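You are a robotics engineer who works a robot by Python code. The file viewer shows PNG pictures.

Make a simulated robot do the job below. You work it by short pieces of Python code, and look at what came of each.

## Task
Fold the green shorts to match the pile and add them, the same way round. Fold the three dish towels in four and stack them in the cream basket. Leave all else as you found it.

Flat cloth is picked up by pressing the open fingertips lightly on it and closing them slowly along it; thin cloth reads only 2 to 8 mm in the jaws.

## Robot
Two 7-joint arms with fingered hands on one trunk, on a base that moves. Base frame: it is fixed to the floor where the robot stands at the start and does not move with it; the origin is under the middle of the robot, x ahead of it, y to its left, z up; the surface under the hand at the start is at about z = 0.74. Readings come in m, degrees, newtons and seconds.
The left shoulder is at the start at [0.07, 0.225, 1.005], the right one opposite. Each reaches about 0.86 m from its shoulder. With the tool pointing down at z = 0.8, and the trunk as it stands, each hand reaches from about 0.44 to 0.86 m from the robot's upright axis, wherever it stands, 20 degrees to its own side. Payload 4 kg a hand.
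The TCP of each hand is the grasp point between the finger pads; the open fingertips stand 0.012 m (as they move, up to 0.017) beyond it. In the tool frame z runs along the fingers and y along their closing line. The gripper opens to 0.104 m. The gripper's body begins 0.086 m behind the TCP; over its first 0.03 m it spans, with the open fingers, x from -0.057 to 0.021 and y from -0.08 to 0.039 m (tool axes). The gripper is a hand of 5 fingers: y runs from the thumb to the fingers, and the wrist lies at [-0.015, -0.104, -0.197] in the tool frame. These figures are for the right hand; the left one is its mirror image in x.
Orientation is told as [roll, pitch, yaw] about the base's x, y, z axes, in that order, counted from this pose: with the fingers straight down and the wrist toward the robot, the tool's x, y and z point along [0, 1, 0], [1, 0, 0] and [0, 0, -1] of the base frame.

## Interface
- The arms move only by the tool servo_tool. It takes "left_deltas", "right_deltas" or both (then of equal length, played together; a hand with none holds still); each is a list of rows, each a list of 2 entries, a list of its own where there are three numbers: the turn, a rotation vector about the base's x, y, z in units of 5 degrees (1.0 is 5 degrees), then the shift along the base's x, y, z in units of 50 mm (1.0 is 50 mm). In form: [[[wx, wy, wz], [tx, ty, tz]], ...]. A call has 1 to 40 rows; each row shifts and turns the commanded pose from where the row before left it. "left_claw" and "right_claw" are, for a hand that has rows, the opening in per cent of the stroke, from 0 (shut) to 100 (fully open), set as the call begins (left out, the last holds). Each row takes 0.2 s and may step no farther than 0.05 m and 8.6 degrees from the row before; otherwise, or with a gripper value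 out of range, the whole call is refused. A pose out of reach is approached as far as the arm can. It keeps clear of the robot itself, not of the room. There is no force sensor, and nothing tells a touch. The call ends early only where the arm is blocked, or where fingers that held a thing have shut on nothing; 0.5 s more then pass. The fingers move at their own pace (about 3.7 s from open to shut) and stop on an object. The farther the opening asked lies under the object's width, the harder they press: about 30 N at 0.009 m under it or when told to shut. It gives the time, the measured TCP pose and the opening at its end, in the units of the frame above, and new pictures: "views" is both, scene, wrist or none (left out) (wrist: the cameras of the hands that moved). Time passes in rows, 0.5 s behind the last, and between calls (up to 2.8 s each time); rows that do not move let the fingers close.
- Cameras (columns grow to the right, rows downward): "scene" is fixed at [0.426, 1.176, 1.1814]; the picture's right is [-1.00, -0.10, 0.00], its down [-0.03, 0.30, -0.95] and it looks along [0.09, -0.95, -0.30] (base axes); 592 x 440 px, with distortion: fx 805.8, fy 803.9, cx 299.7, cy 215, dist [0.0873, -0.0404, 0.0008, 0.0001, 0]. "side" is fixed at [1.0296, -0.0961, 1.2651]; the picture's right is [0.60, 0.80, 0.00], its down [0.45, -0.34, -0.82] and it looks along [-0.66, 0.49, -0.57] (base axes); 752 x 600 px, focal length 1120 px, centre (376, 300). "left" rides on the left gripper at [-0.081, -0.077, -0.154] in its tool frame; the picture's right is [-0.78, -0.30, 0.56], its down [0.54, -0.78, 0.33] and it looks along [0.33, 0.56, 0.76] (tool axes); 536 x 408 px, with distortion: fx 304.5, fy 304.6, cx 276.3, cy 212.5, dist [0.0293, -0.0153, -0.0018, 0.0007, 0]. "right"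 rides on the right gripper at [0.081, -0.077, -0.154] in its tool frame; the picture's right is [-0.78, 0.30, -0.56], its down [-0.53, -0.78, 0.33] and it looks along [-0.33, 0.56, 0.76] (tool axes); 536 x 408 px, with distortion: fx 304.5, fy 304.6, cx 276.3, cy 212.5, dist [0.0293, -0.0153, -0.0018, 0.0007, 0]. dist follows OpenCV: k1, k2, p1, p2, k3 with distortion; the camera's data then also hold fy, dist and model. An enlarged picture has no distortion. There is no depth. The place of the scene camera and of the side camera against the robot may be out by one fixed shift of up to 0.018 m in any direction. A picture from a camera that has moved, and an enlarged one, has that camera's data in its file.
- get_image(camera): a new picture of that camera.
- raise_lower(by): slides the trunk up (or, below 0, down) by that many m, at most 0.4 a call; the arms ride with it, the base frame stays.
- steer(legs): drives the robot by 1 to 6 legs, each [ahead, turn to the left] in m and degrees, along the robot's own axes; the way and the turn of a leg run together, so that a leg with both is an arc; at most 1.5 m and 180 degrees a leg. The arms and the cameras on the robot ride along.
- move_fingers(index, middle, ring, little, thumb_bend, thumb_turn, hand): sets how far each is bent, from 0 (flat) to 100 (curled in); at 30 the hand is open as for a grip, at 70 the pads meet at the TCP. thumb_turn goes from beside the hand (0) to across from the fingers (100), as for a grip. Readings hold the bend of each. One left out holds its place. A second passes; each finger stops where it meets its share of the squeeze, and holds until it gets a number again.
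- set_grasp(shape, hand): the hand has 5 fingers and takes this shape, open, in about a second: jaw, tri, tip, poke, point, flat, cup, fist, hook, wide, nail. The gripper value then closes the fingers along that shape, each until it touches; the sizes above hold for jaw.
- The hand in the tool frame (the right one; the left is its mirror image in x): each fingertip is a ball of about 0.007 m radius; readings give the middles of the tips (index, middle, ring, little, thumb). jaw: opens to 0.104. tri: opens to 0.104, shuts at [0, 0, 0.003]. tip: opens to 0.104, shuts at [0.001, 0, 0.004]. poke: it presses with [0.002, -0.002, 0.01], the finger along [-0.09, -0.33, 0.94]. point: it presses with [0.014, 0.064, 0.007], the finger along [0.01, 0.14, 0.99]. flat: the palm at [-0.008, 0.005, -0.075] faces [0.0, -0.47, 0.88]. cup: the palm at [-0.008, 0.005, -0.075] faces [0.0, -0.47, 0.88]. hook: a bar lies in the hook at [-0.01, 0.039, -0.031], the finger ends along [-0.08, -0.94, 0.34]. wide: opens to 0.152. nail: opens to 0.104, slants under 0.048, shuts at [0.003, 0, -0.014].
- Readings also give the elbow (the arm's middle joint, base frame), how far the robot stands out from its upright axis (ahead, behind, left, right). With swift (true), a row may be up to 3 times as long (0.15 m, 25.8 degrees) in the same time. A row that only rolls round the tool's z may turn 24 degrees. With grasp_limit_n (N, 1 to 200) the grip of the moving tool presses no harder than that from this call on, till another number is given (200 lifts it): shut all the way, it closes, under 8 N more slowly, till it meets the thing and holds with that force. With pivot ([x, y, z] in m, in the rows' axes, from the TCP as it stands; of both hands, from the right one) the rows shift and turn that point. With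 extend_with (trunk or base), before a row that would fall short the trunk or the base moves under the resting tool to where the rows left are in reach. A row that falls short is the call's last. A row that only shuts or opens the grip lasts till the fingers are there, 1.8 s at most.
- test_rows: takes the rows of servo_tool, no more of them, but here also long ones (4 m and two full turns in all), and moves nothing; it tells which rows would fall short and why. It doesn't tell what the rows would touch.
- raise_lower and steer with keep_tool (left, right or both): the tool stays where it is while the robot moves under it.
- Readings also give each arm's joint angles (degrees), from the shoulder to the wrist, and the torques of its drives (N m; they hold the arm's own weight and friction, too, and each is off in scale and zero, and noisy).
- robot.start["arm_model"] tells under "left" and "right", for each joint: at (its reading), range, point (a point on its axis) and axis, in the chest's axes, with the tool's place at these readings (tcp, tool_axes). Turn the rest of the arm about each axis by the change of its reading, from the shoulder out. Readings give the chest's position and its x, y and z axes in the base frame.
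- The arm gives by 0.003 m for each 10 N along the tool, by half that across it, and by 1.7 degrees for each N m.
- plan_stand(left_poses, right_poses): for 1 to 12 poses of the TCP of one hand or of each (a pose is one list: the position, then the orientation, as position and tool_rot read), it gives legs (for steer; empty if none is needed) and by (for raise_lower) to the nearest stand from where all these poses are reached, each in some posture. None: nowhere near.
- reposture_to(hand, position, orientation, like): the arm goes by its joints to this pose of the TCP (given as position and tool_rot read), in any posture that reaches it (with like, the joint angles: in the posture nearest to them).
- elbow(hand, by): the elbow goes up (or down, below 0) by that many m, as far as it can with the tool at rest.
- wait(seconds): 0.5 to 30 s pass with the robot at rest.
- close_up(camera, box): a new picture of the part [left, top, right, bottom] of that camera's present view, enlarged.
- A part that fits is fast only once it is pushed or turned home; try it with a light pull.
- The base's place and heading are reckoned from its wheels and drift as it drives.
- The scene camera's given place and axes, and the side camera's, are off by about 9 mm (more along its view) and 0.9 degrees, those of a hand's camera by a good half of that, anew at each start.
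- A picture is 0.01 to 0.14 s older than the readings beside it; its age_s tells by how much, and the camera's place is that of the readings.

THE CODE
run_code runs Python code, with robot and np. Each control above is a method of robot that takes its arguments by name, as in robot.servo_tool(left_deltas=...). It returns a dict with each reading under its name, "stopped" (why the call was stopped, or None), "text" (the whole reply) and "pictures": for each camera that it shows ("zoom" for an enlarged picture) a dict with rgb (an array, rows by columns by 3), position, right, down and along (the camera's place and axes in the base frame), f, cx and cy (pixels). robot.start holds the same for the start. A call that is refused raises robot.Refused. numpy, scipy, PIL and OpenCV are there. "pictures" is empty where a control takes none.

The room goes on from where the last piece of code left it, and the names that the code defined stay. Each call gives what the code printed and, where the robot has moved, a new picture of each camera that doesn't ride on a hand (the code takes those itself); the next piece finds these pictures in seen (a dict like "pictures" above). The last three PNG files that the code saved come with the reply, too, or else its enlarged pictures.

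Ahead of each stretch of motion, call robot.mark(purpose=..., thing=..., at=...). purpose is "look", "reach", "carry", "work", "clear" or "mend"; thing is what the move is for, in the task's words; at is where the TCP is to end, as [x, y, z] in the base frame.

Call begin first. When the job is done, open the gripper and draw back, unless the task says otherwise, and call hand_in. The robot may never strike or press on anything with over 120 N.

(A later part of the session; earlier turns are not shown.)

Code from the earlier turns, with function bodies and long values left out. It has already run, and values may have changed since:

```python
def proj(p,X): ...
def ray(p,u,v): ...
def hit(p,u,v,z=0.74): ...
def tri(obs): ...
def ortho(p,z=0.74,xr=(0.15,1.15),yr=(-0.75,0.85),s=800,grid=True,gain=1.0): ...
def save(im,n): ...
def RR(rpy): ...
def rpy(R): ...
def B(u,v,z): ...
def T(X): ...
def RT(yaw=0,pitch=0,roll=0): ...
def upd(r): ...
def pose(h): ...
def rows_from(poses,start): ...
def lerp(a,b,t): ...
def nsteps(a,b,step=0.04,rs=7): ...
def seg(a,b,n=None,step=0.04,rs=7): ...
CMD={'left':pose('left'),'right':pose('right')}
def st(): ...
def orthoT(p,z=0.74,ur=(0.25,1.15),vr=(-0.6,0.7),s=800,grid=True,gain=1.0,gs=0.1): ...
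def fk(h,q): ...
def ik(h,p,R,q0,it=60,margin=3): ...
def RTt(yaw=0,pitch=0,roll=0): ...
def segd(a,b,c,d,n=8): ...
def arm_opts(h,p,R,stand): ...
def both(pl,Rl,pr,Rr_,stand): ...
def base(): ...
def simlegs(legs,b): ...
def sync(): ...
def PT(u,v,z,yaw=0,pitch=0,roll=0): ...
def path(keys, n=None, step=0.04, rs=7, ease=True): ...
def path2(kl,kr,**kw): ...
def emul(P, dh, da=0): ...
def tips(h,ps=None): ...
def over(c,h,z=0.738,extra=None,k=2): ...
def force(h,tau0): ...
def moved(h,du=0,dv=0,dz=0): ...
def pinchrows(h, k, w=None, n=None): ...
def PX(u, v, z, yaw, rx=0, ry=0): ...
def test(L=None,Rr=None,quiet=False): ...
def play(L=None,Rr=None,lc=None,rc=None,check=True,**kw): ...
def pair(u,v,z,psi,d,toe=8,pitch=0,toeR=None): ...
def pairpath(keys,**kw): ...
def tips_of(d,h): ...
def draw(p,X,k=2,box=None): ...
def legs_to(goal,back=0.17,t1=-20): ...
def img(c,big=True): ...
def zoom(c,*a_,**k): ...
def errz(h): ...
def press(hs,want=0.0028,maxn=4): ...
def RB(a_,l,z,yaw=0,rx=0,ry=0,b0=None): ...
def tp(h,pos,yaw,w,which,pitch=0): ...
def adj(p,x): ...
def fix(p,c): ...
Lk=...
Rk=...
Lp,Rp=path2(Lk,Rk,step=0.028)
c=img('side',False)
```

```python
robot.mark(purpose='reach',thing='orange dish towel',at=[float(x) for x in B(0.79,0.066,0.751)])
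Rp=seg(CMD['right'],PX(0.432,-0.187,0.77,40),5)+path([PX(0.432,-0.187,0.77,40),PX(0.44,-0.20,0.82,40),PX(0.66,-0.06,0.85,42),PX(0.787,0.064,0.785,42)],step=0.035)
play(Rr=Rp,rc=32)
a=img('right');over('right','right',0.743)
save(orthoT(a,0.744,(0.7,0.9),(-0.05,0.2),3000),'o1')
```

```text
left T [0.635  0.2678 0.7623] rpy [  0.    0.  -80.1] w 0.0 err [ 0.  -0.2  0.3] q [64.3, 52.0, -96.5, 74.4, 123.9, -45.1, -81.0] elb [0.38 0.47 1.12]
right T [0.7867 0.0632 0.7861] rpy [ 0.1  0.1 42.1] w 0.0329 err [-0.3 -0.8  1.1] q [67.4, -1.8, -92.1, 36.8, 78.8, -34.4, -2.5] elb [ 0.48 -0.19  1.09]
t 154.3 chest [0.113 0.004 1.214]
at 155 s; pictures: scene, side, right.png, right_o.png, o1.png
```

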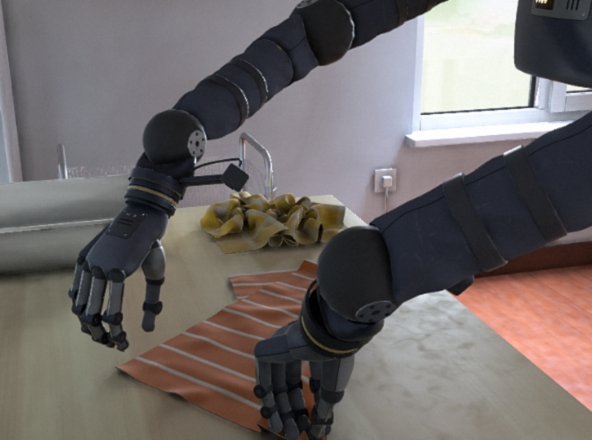

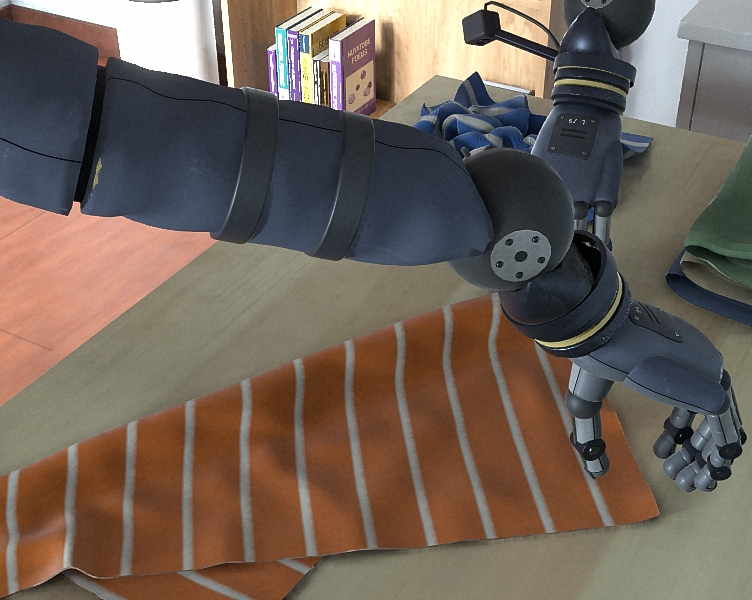

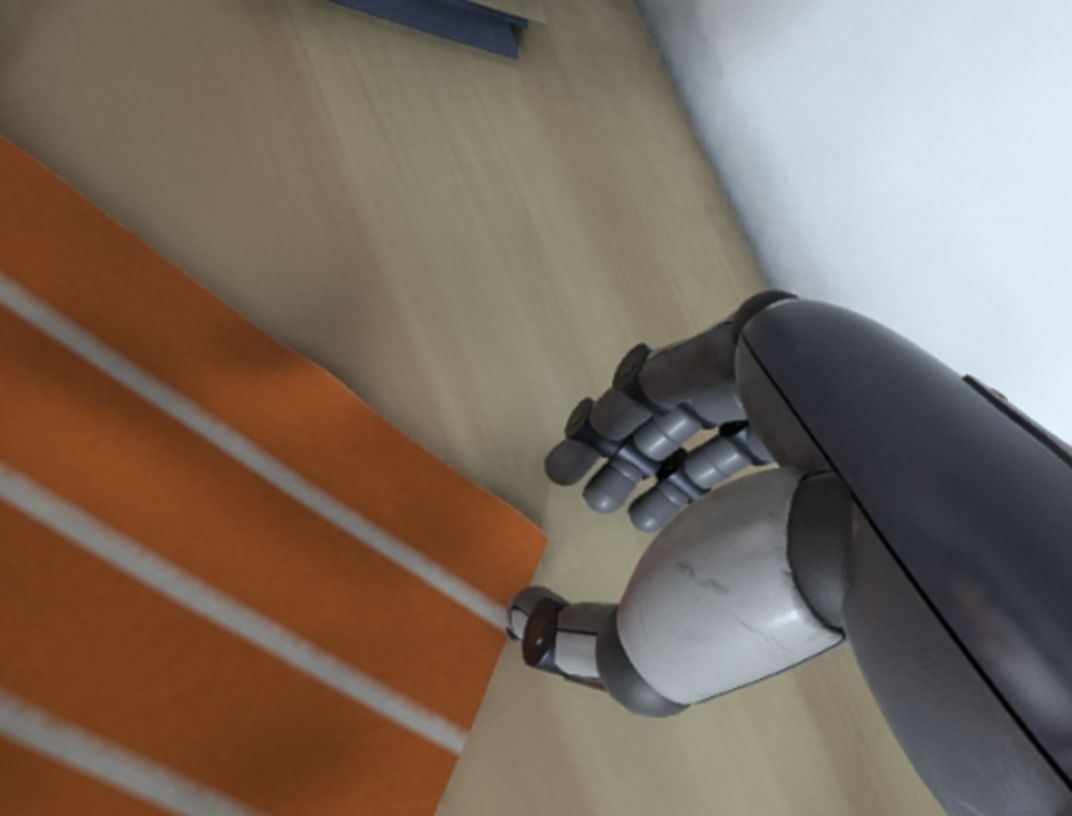

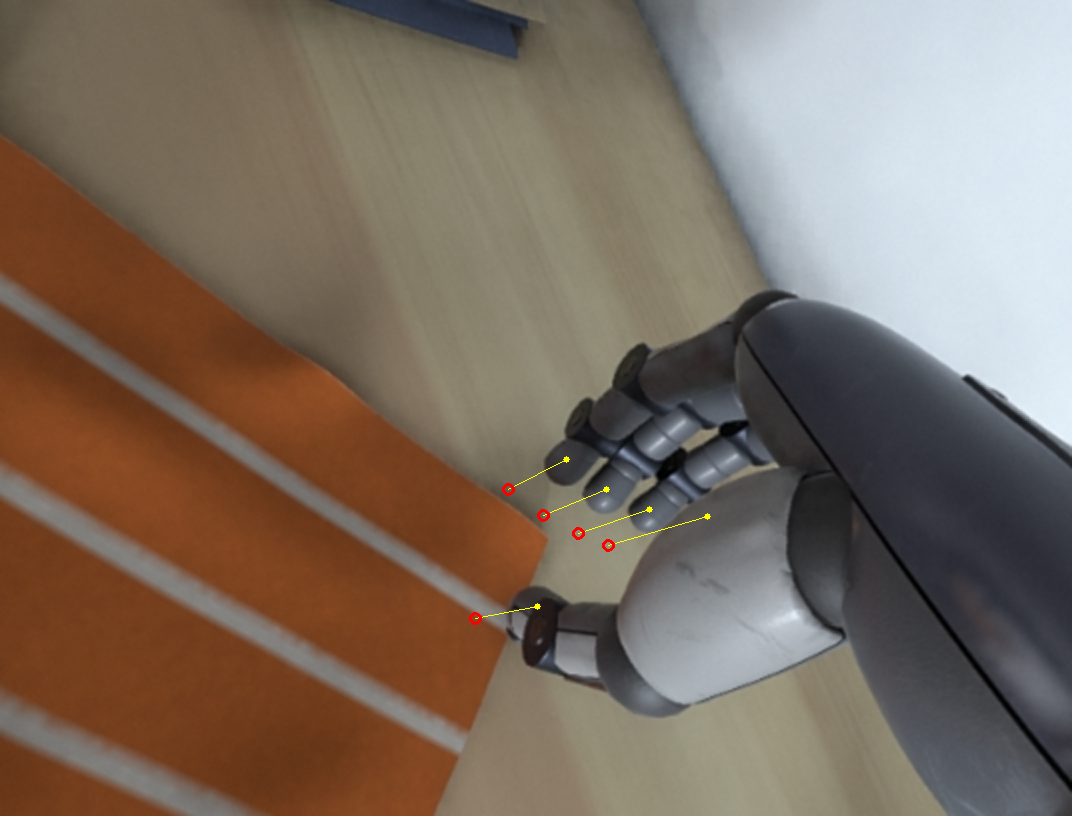

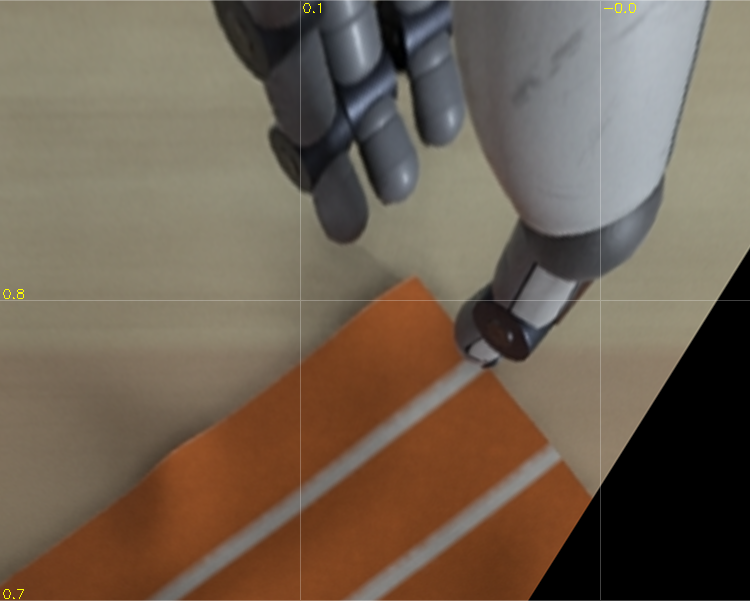

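```python
play(Rr=path([CMD['right'],PX(0.787,0.069,0.768,40),PX(0.787,0.069,0.7505,40)],step=0.01))
press(['right'])
play(Rr=[CMD['right']]*8,rc=0,grasp_limit_n=15)
robot.mark(purpose='work',thing='orange dish towel',at=[float(x) for x in B(0.95,-0.12,1.26)])
Lp,Rp=path2([CMD['left'],PX(0.645,0.265,0.81,-78),PX(0.67,0.25,0.86,-75,0,-5)],[CMD['right'],PX(0.785,0.062,0.80,38),PX(0.78,0.03,0.86,33,0,-8)],step=0.025)
play(Lp,Rp)
a=img('right');b=img('left')
```

```text
left T [0.6349 0.2674 0.7626] rpy [  0.    0.  -80.1] w 0.0 err [-0.1 -0.6  0.6] q [64.3, 52.0, -96.5, 74.4, 123.9, -45.1, -81.0] elb [0.38 0.47 1.12]
right T [0.7868 0.0684 0.7527] rpy [ 0.1  0.1 39.9] w 0.0332 err [-0.2 -0.6  2.2] q [63.6, -7.9, -89.7, 24.8, 80.4, -31.5, -8.6] elb [ 0.47 -0.16  1.07]
t 155.9 chest [0.113 0.004 1.214]
left T [0.6347 0.2674 0.7627] rpy [  0.    0.  -80.1] w 0.0 err [-0.3 -0.6  0.7] q [64.2, 52.0, -96.5, 74.4, 123.9, -45.1, -81.0] elb [0.38 0.47 1.12]
right T [0.7868 0.0691 0.7535] rpy [ 0.1  0.  39.9] w 0.0 err [-0.2  0.1  3. ] q [63.7, -7.9, -89.7, 24.9, 80.4, -31.4, -8.5] elb [ 0.47 -0.16  1.07]
t 159.4 chest [0.113 0.004 1.214]
left T [0.6702 0.2494 0.8606] rpy [  4.9  -1.3 -75. ] w 0.0 err [ 0.2 -0.6  0.6] q [76.0, 56.1, -97.5, 85.5, 116.8, -43.1, -64.3] elb [0.38 0.49 1.16]
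right T [0.7802 0.0296 0.8615] rpy [-4.2 -6.7 33.1] w 0.0 err [ 0.2 -0.4  1.5] q [76.4, 13.0, -99.0, 68.5, 49.2, -38.7, 42.3] elb [ 0.5  -0.28  1.13]
t 161.2 chest [0.113 0.004 1.214]
at 162 s; pictures: scene, side, right.png, left.png
```

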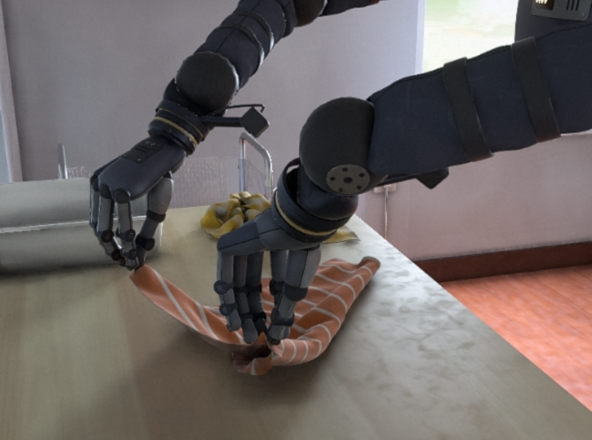

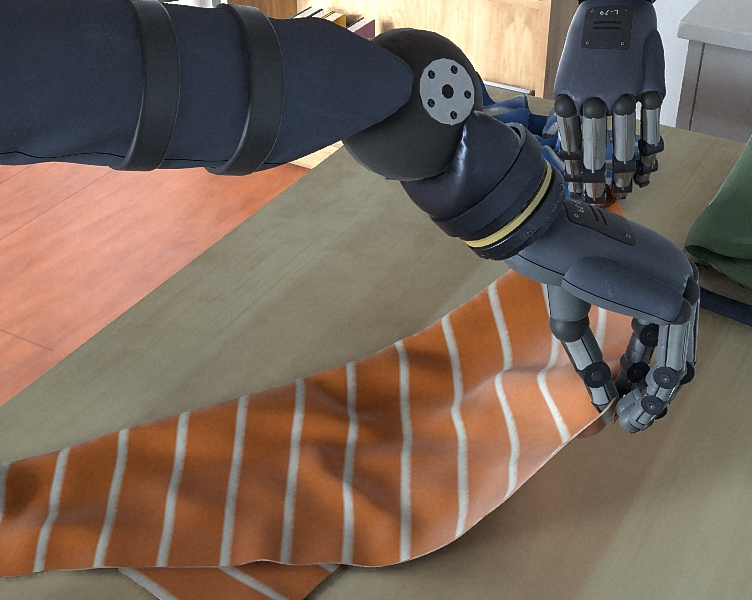

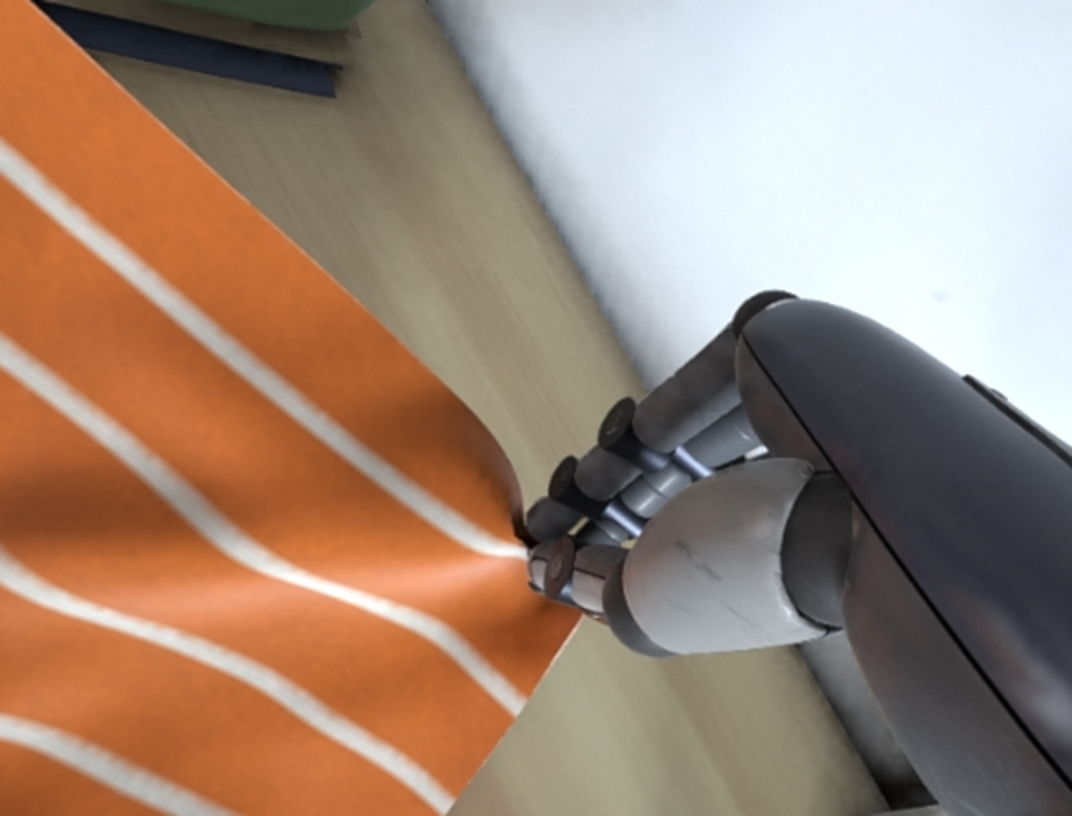

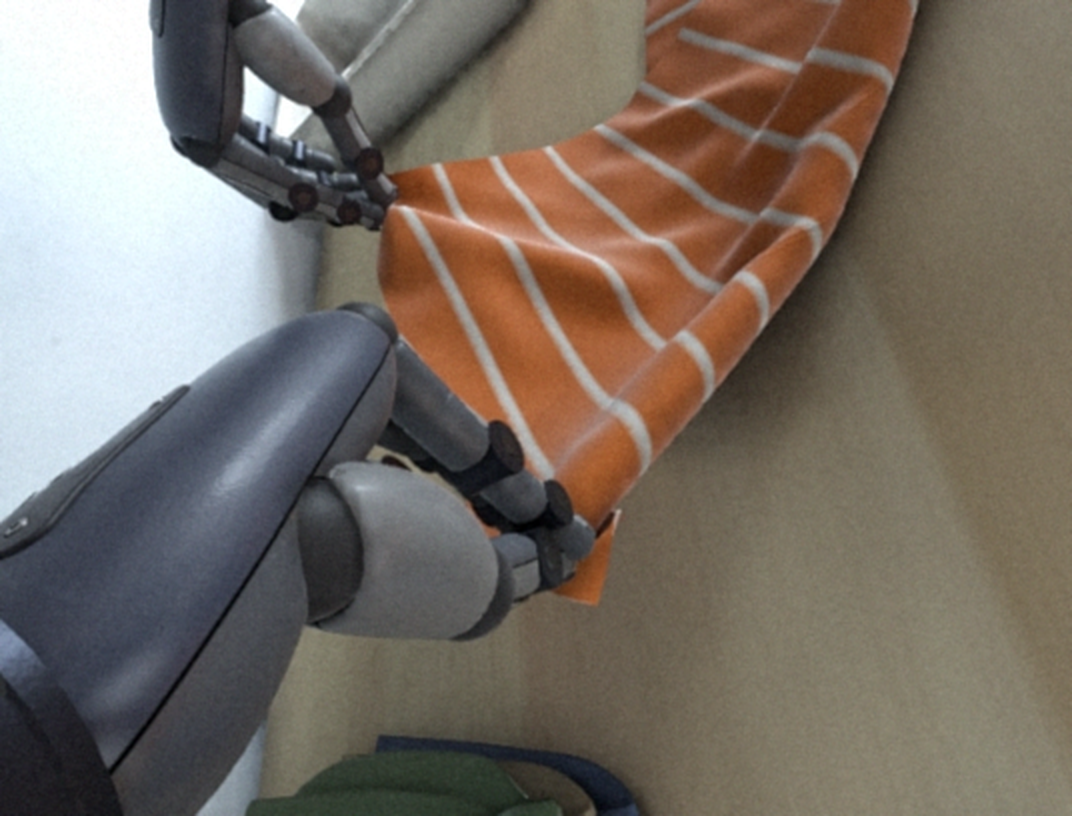

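```python
def pair2(s,z,d,pitch,psi=15,P0=(0.65,0.0),tl=8,tr=8,lat=0):
    c_,s_=np.cos(np.radians(psi)),np.sin(np.radians(psi))
    u=P0[0]+s*c_-lat*s_;v=P0[1]+s*s_+lat*c_
    return pair(u,v,z,psi,d,tl,pitch,tr)
kw=dict(tl=80,tr=8)
keys=[pair(0.75,0.11,1.0,22,0.255,88,20,8),pair2(0.2,1.17,0.262,35,**kw),pair2(0.27,1.235,0.265,48,**kw)]
Lp,Rp=pairpath(keys,step=0.03)
play(Lp+[Lp[-1]]*3,Rp+[Rp[-1]]*3)
a=img('right');b=img('left')
```

```text
left T [0.8766 0.1964 1.2356] rpy [ 47.4  -7.6 -68.5] w 0.0 err [ 0.1 -1.5  0.6] q [107.6, 38.4, -92.5, 71.3, 90.6, -40.1, -44.2] elb [0.45 0.42 1.3 ]
right T [ 0.9448 -0.0595  1.2363] rpy [ -8.8 -47.3  26.7] w 0.0 err [-0.2 -1.4  1.3] q [94.4, 20.1, -82.3, 59.6, 36.3, -24.8, 45.8] elb [ 0.5  -0.32  1.24]
t 165.8 chest [0.113 0.003 1.213]
at 167 s; pictures: scene, side, right.png, left.png
```

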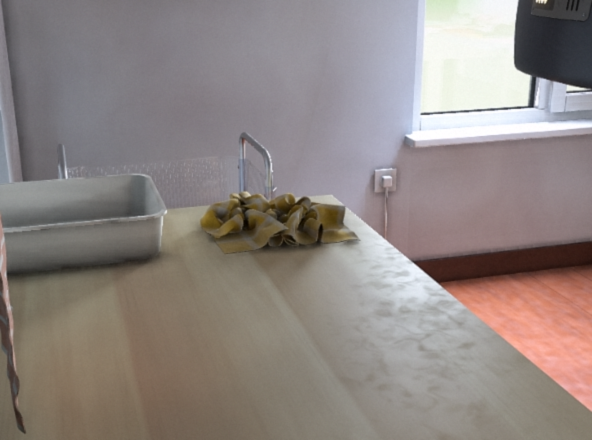

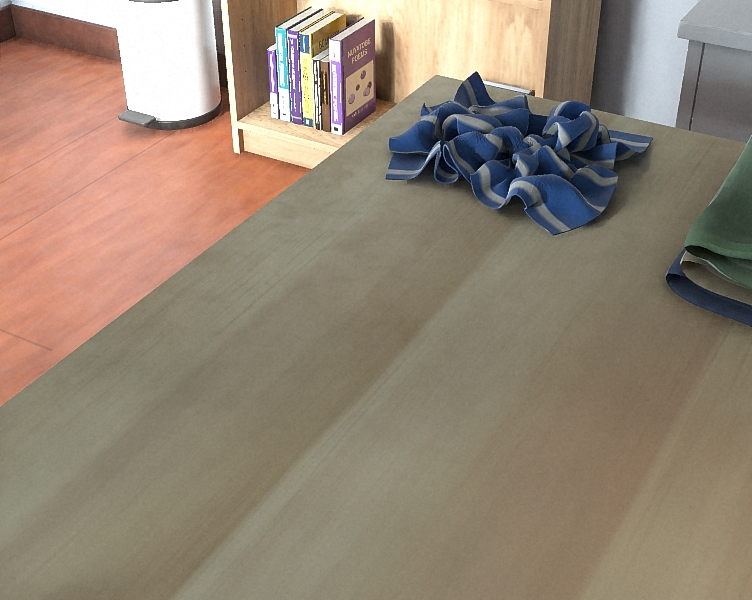

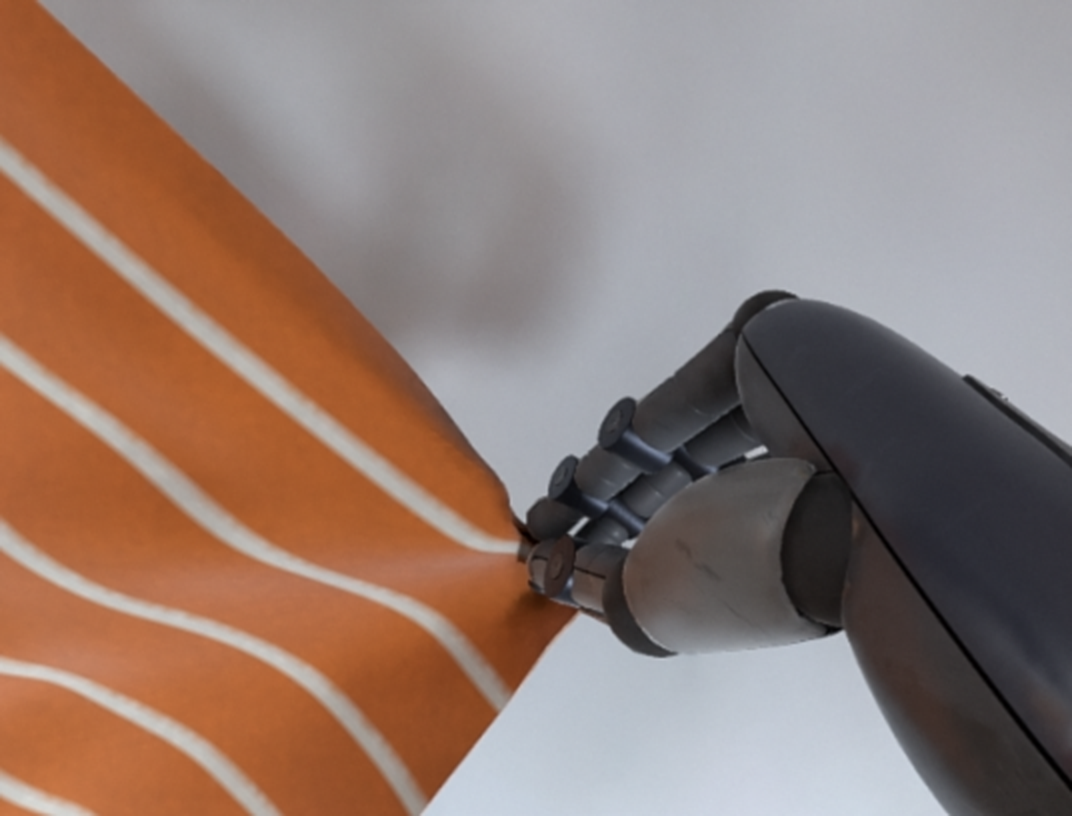

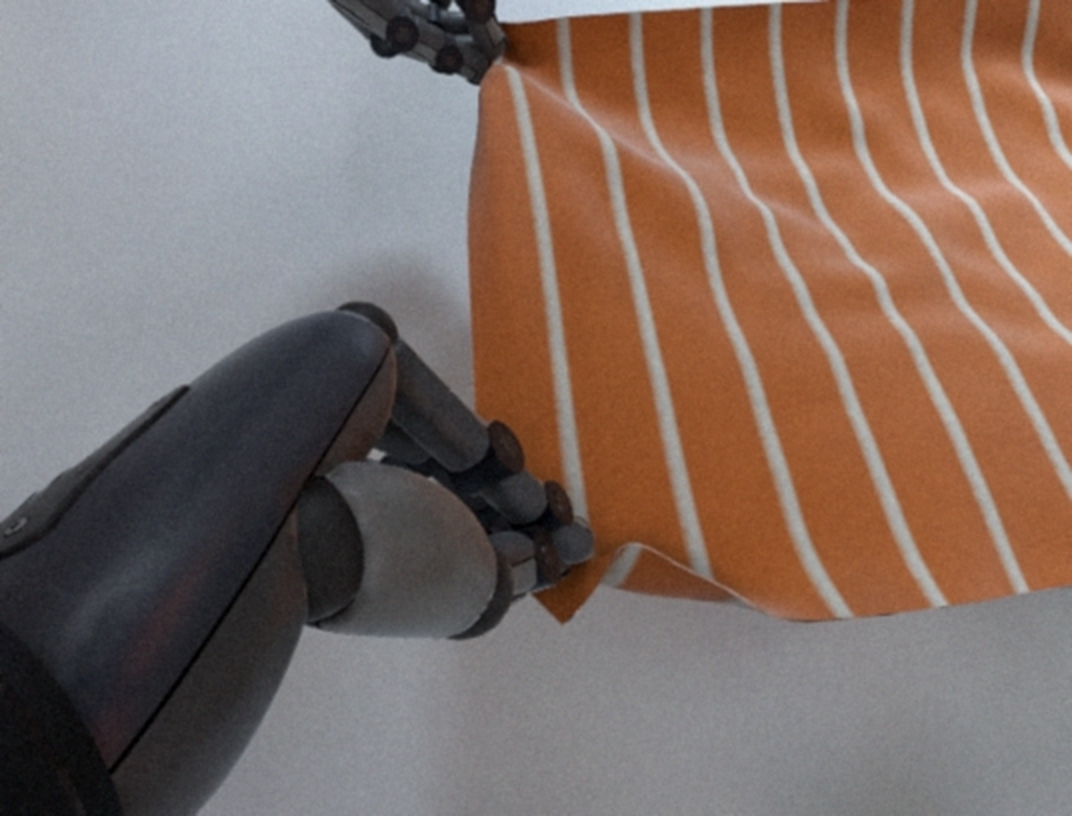

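```python
d=img('scene',False);r_=T(ray(d,22,432));o_=T(d['position']);print('bottom',o_+r_*(0.22-o_[1])/r_[1])
keys=[pair2(0.245,1.21,0.265,48,**kw),pair2(0.15,1.15,0.265,42,**kw),pair2(0.0,1.05,0.265,25,**kw),pair2(-0.10,0.975,0.265,10,**kw),pair2(-0.14,0.93,0.265,0,**kw)]
Lp,Rp=pairpath(keys,step=0.026)
play(Lp,Rp)
a=img('right');b=img('left');c=img('side',False);d=img('scene',False)
save(np.hstack([orthoT(q,0.743,(0.4,1.0),(-0.25,0.3),1200) for q in (c,d)]),'o1')
```

```text
bottom [0.89882912 0.22       0.78047825]
left T [0.4802 0.0912 0.9304] rpy [ -0.1  -0.1 -64.8] w 0.0 err [-0.2 -0.6  0.4] q [87.6, 55.9, -107.3, 135.5, 60.0, -42.7, 25.1] elb [0.39 0.49 1.2 ]
right T [ 0.5484 -0.1646  0.9311] rpy [ 0.   0.  22.9] w 0.0 err [-0.7 -0.4  1.1] q [73.4, 62.0, -90.5, 133.6, 42.9, -62.0, 58.3] elb [ 0.34 -0.51  1.16]
t 174.1 chest [0.113 0.004 1.213]
at 174 s; pictures: scene, side, right.png, left.png, o1.png
```

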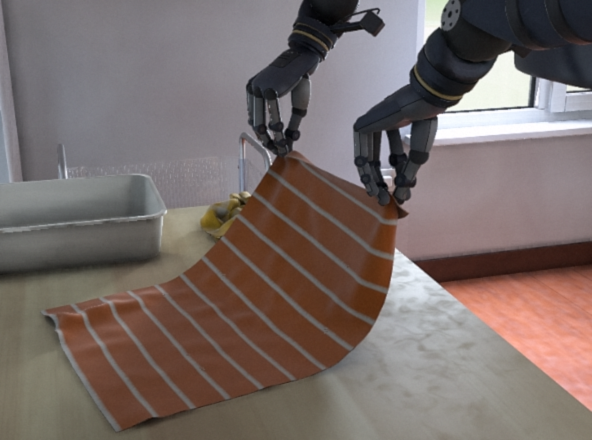

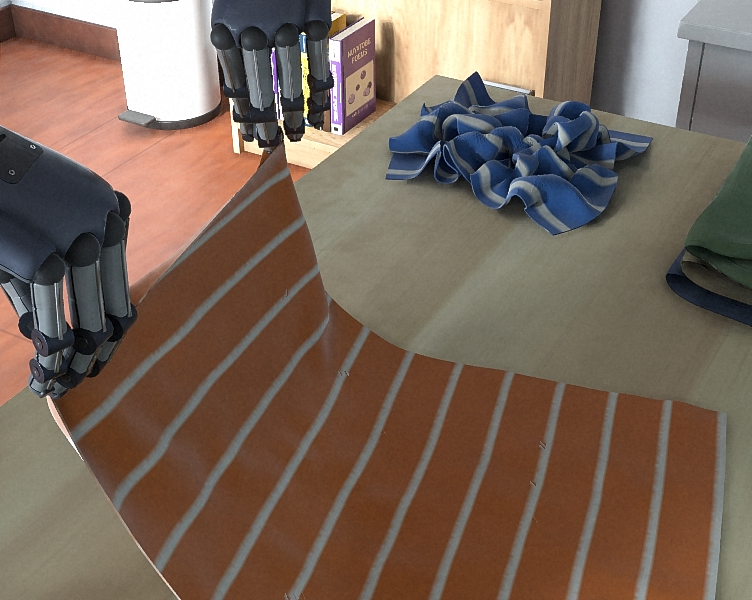

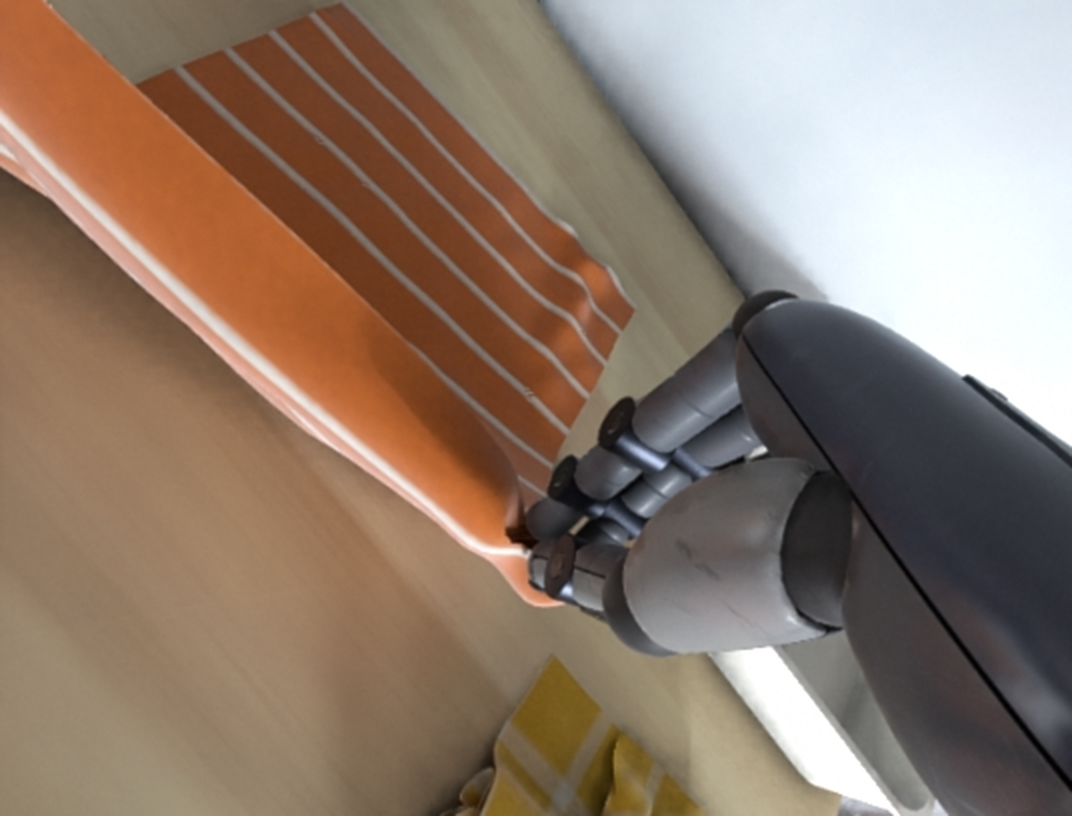

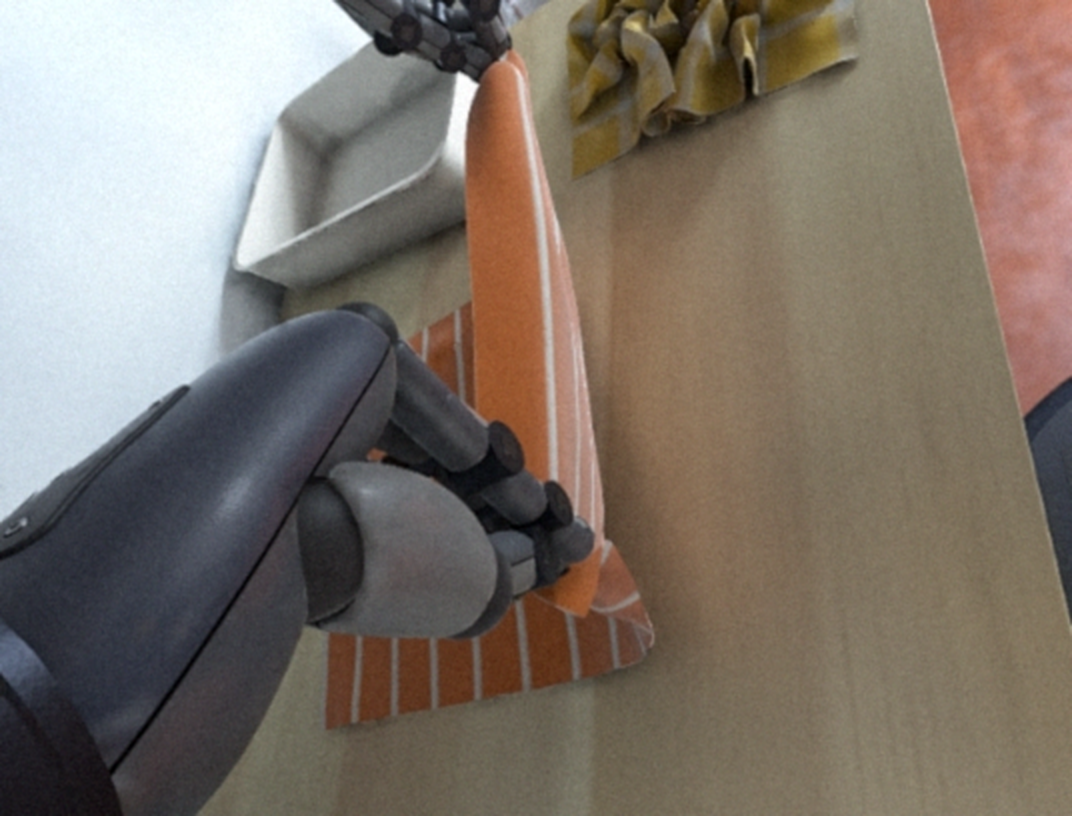

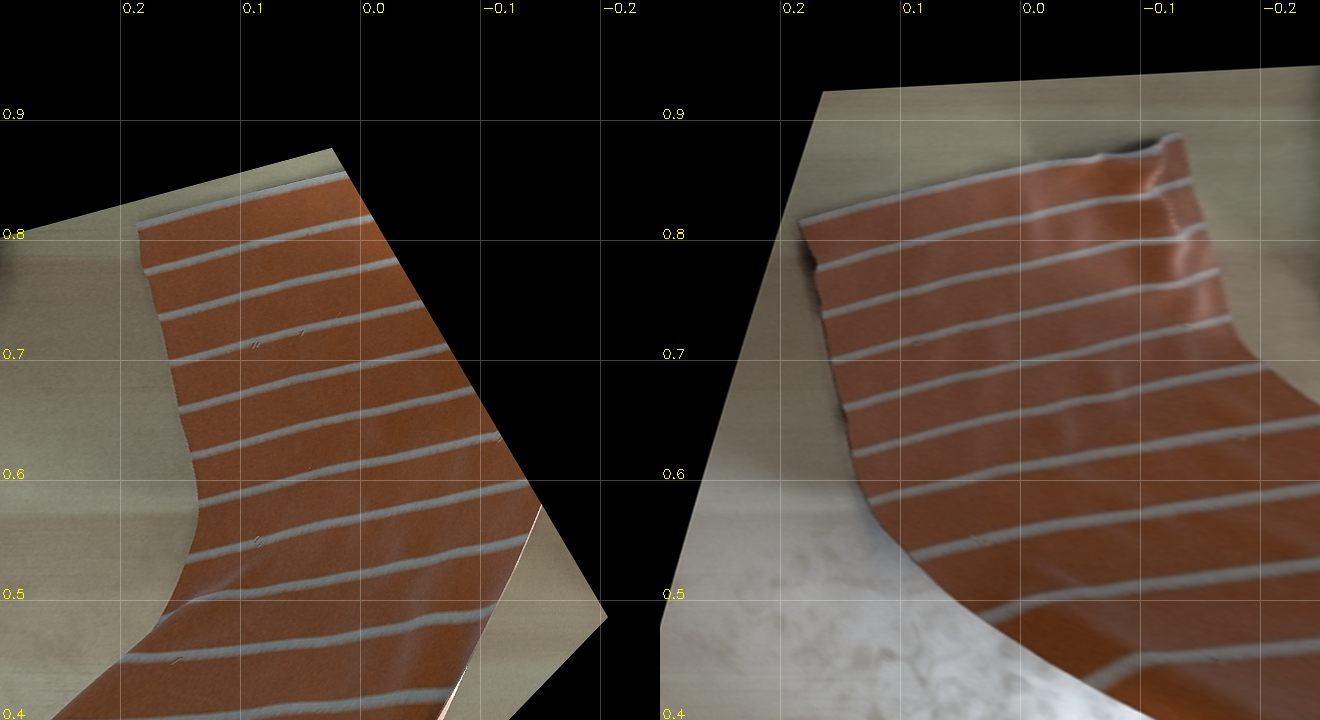

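```python
kw2=dict(psi=13,P0=(0.851,0.030),tl=80,tr=8)   # s measured from the far edge
keys=[pair2(-0.27,0.905,0.265,0,**kw2),pair2(-0.17,0.875,0.265,0,**kw2),pair2(-0.09,0.825,0.265,5,**kw2),pair2(-0.048,0.775,0.265,8,**kw2)]
Lp,Rp=pairpath(keys,step=0.022)
robot.mark(purpose='work',thing='orange dish towel',at=[float(x) for x in keys[-1][1][0]])
test(Lp+[pair2(-0.03,0.757,0.265,8,**kw2)[0]],Rp+[pair2(-0.03,0.757,0.265,8,**kw2)[1]])
play(Lp,Rp)
a=img('right');b=img('left');c=img('side',False);d=img('scene',False)
save(np.hstack([orthoT(q,0.745,(0.5,1.0),(-0.25,0.3),1200) for q in (c,d)]),'o1')
```

```text
every row is in reach
left T [0.7742 0.1473 0.7756] rpy [  7.9  -1.3 -67.3] w 0.0 err [-0.2 -1.   0.6] q [66.9, 28.0, -92.8, 53.9, 112.1, -35.7, -61.6] elb [0.46 0.36 1.09]
right T [ 0.8337 -0.1101  0.7761] rpy [-1.1 -8.1 21. ] w 0.0 err [-0.3 -0.2  1.1] q [65.2, 18.9, -92.2, 50.8, 53.0, -25.5, 31.3] elb [ 0.47 -0.31  1.08]
t 178.9 chest [0.113 0.003 1.214]
at 179 s; pictures: scene, side, right.png, left.png, o1.png
```

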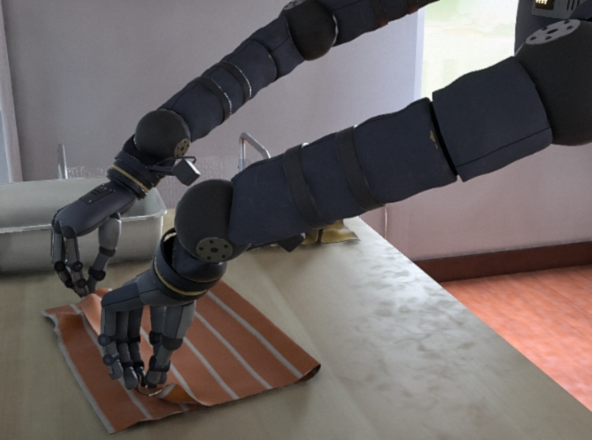

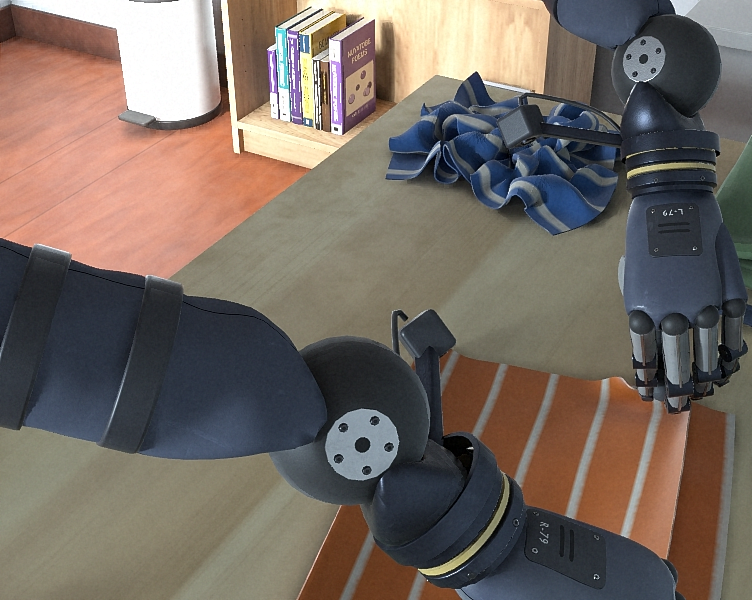

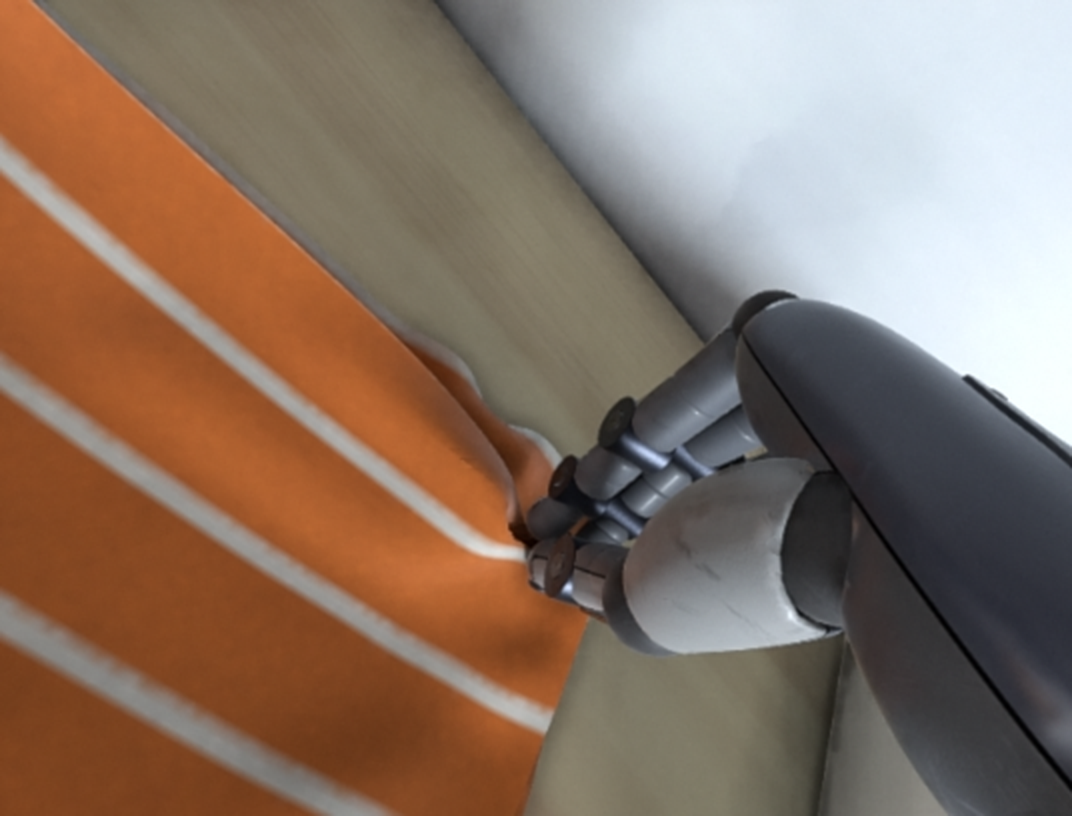

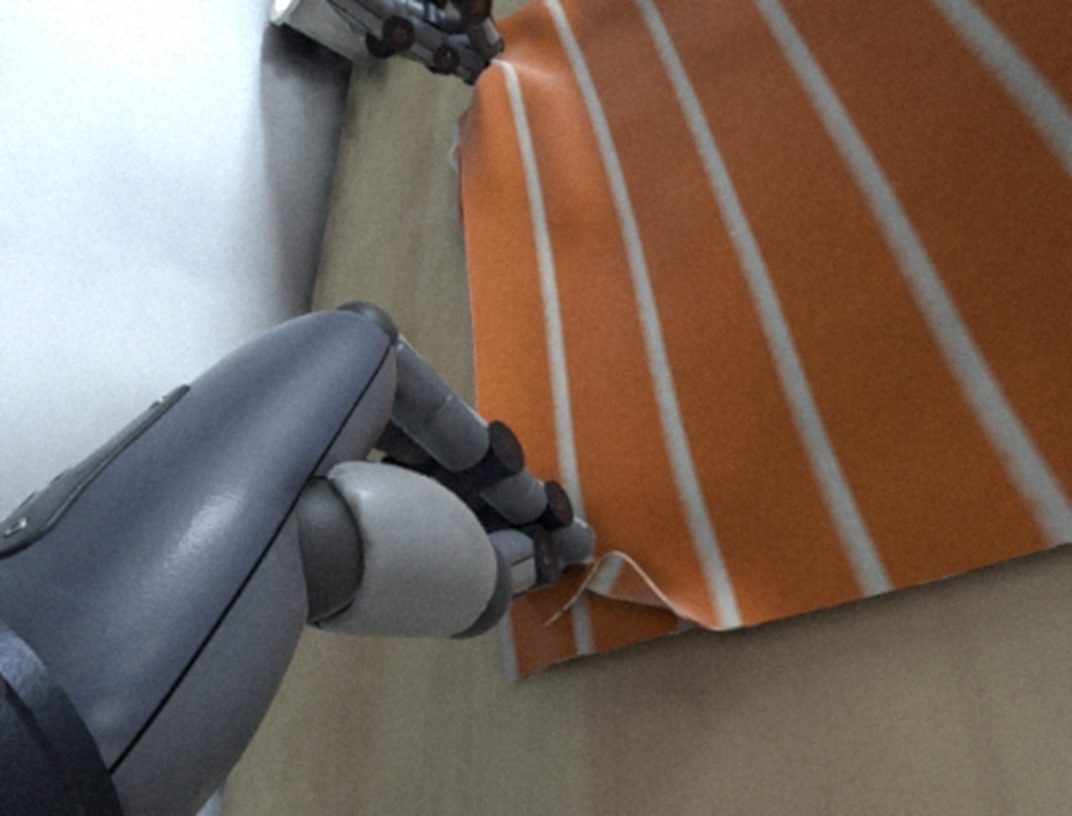

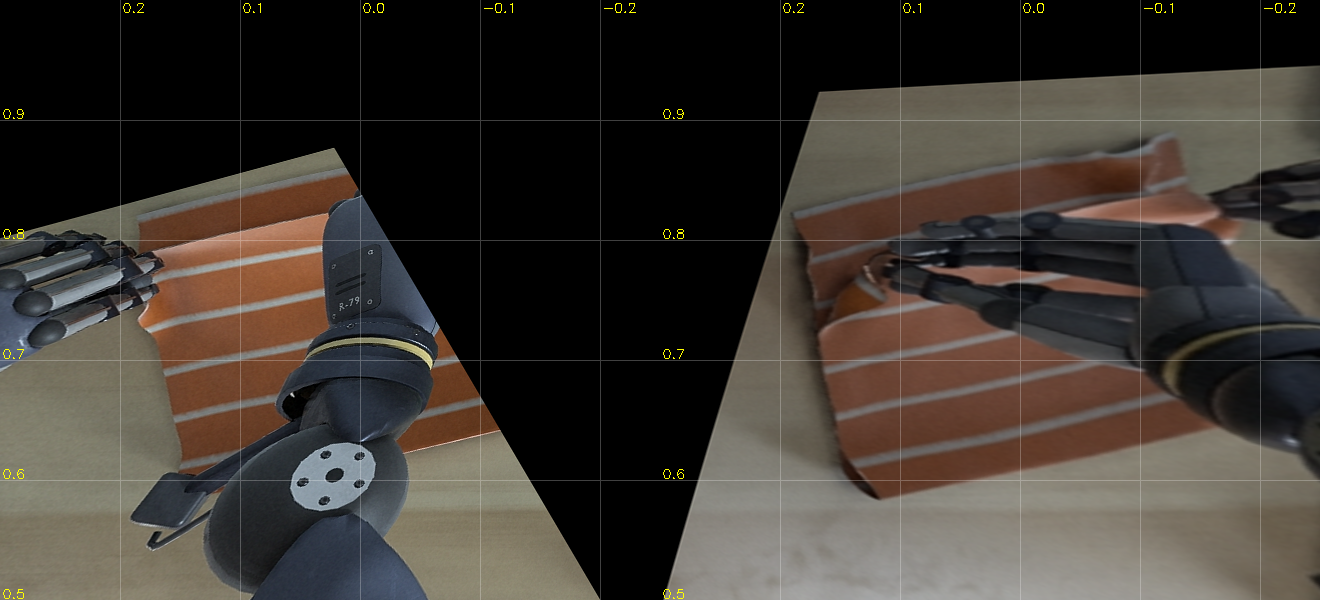

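```python
kw2['lat']=0.002
Lp,Rp=pairpath([pair2(-0.023,0.760,0.266,6,**kw2)],step=0.01)
play(Lp,Rp)
robot.mark(purpose='clear',thing='orange dish towel',at=[float(x) for x in B(0.8,0.15,0.9)])
k1=pair2(-0.02,0.768,0.275,6,**kw2)
Lp=seg(CMD['left'],k1[0],5);Rp=seg(CMD['right'],k1[1],5)
L2,R2=path2([k1[0],pair2(-0.022,0.81,0.28,6,**kw2)[0],PX(0.76,0.20,0.92,-70)],[k1[1],pair2(-0.022,0.81,0.28,6,**kw2)[1],PX(0.66,-0.16,0.92,0)],step=0.03)
play(Lp+L2,Rp+R2,lc=42,rc=42)
a=img('right');b=img('left');c=img('side',False);d=img('scene',False)
save(np.hstack([orthoT(q,0.746,(0.5,1.0),(-0.25,0.3),1000) for q in (c,a,b)]),'o1')
```

```text
left T [0.7986 0.1554 0.7597] rpy [  6.1  -0.9 -67.2] w 0.0 err [ 0.3 -0.9 -0.3] q [64.5, 19.7, -86.6, 35.2, 117.2, -43.4, -74.0] elb [0.47 0.32 1.08]
right T [ 0.8574 -0.1033  0.7605] rpy [-0.7 -5.9 21. ] w 0.0 err [-0.6 -0.5  0.5] q [64.5, 8.8, -89.5, 30.8, 73.9, -23.9, 6.6] elb [ 0.48 -0.26  1.07]
t 180.1 chest [0.114 0.004 1.214]
left T [0.7597 0.1991 0.9209] rpy [  0.1  -0.1 -70.2] w 0.0435 err [-0.3 -0.9  0.9] q [80.2, 38.6, -90.0, 63.2, 116.4, -56.7, -56.3] elb [0.45 0.42 1.17]
right T [ 0.6596 -0.1603  0.9213] rpy [-0.1  0.1 -0.1] w 0.044 err [-0.4 -0.3  1.3] q [80.0, 46.2, -95.2, 112.5, 42.4, -69.4, 76.6] elb [ 0.42 -0.45  1.17]
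t 184.3 chest [0.113 0.003 1.214]
at 184 s; pictures: scene, side, right.png, left.png, o1.png
```

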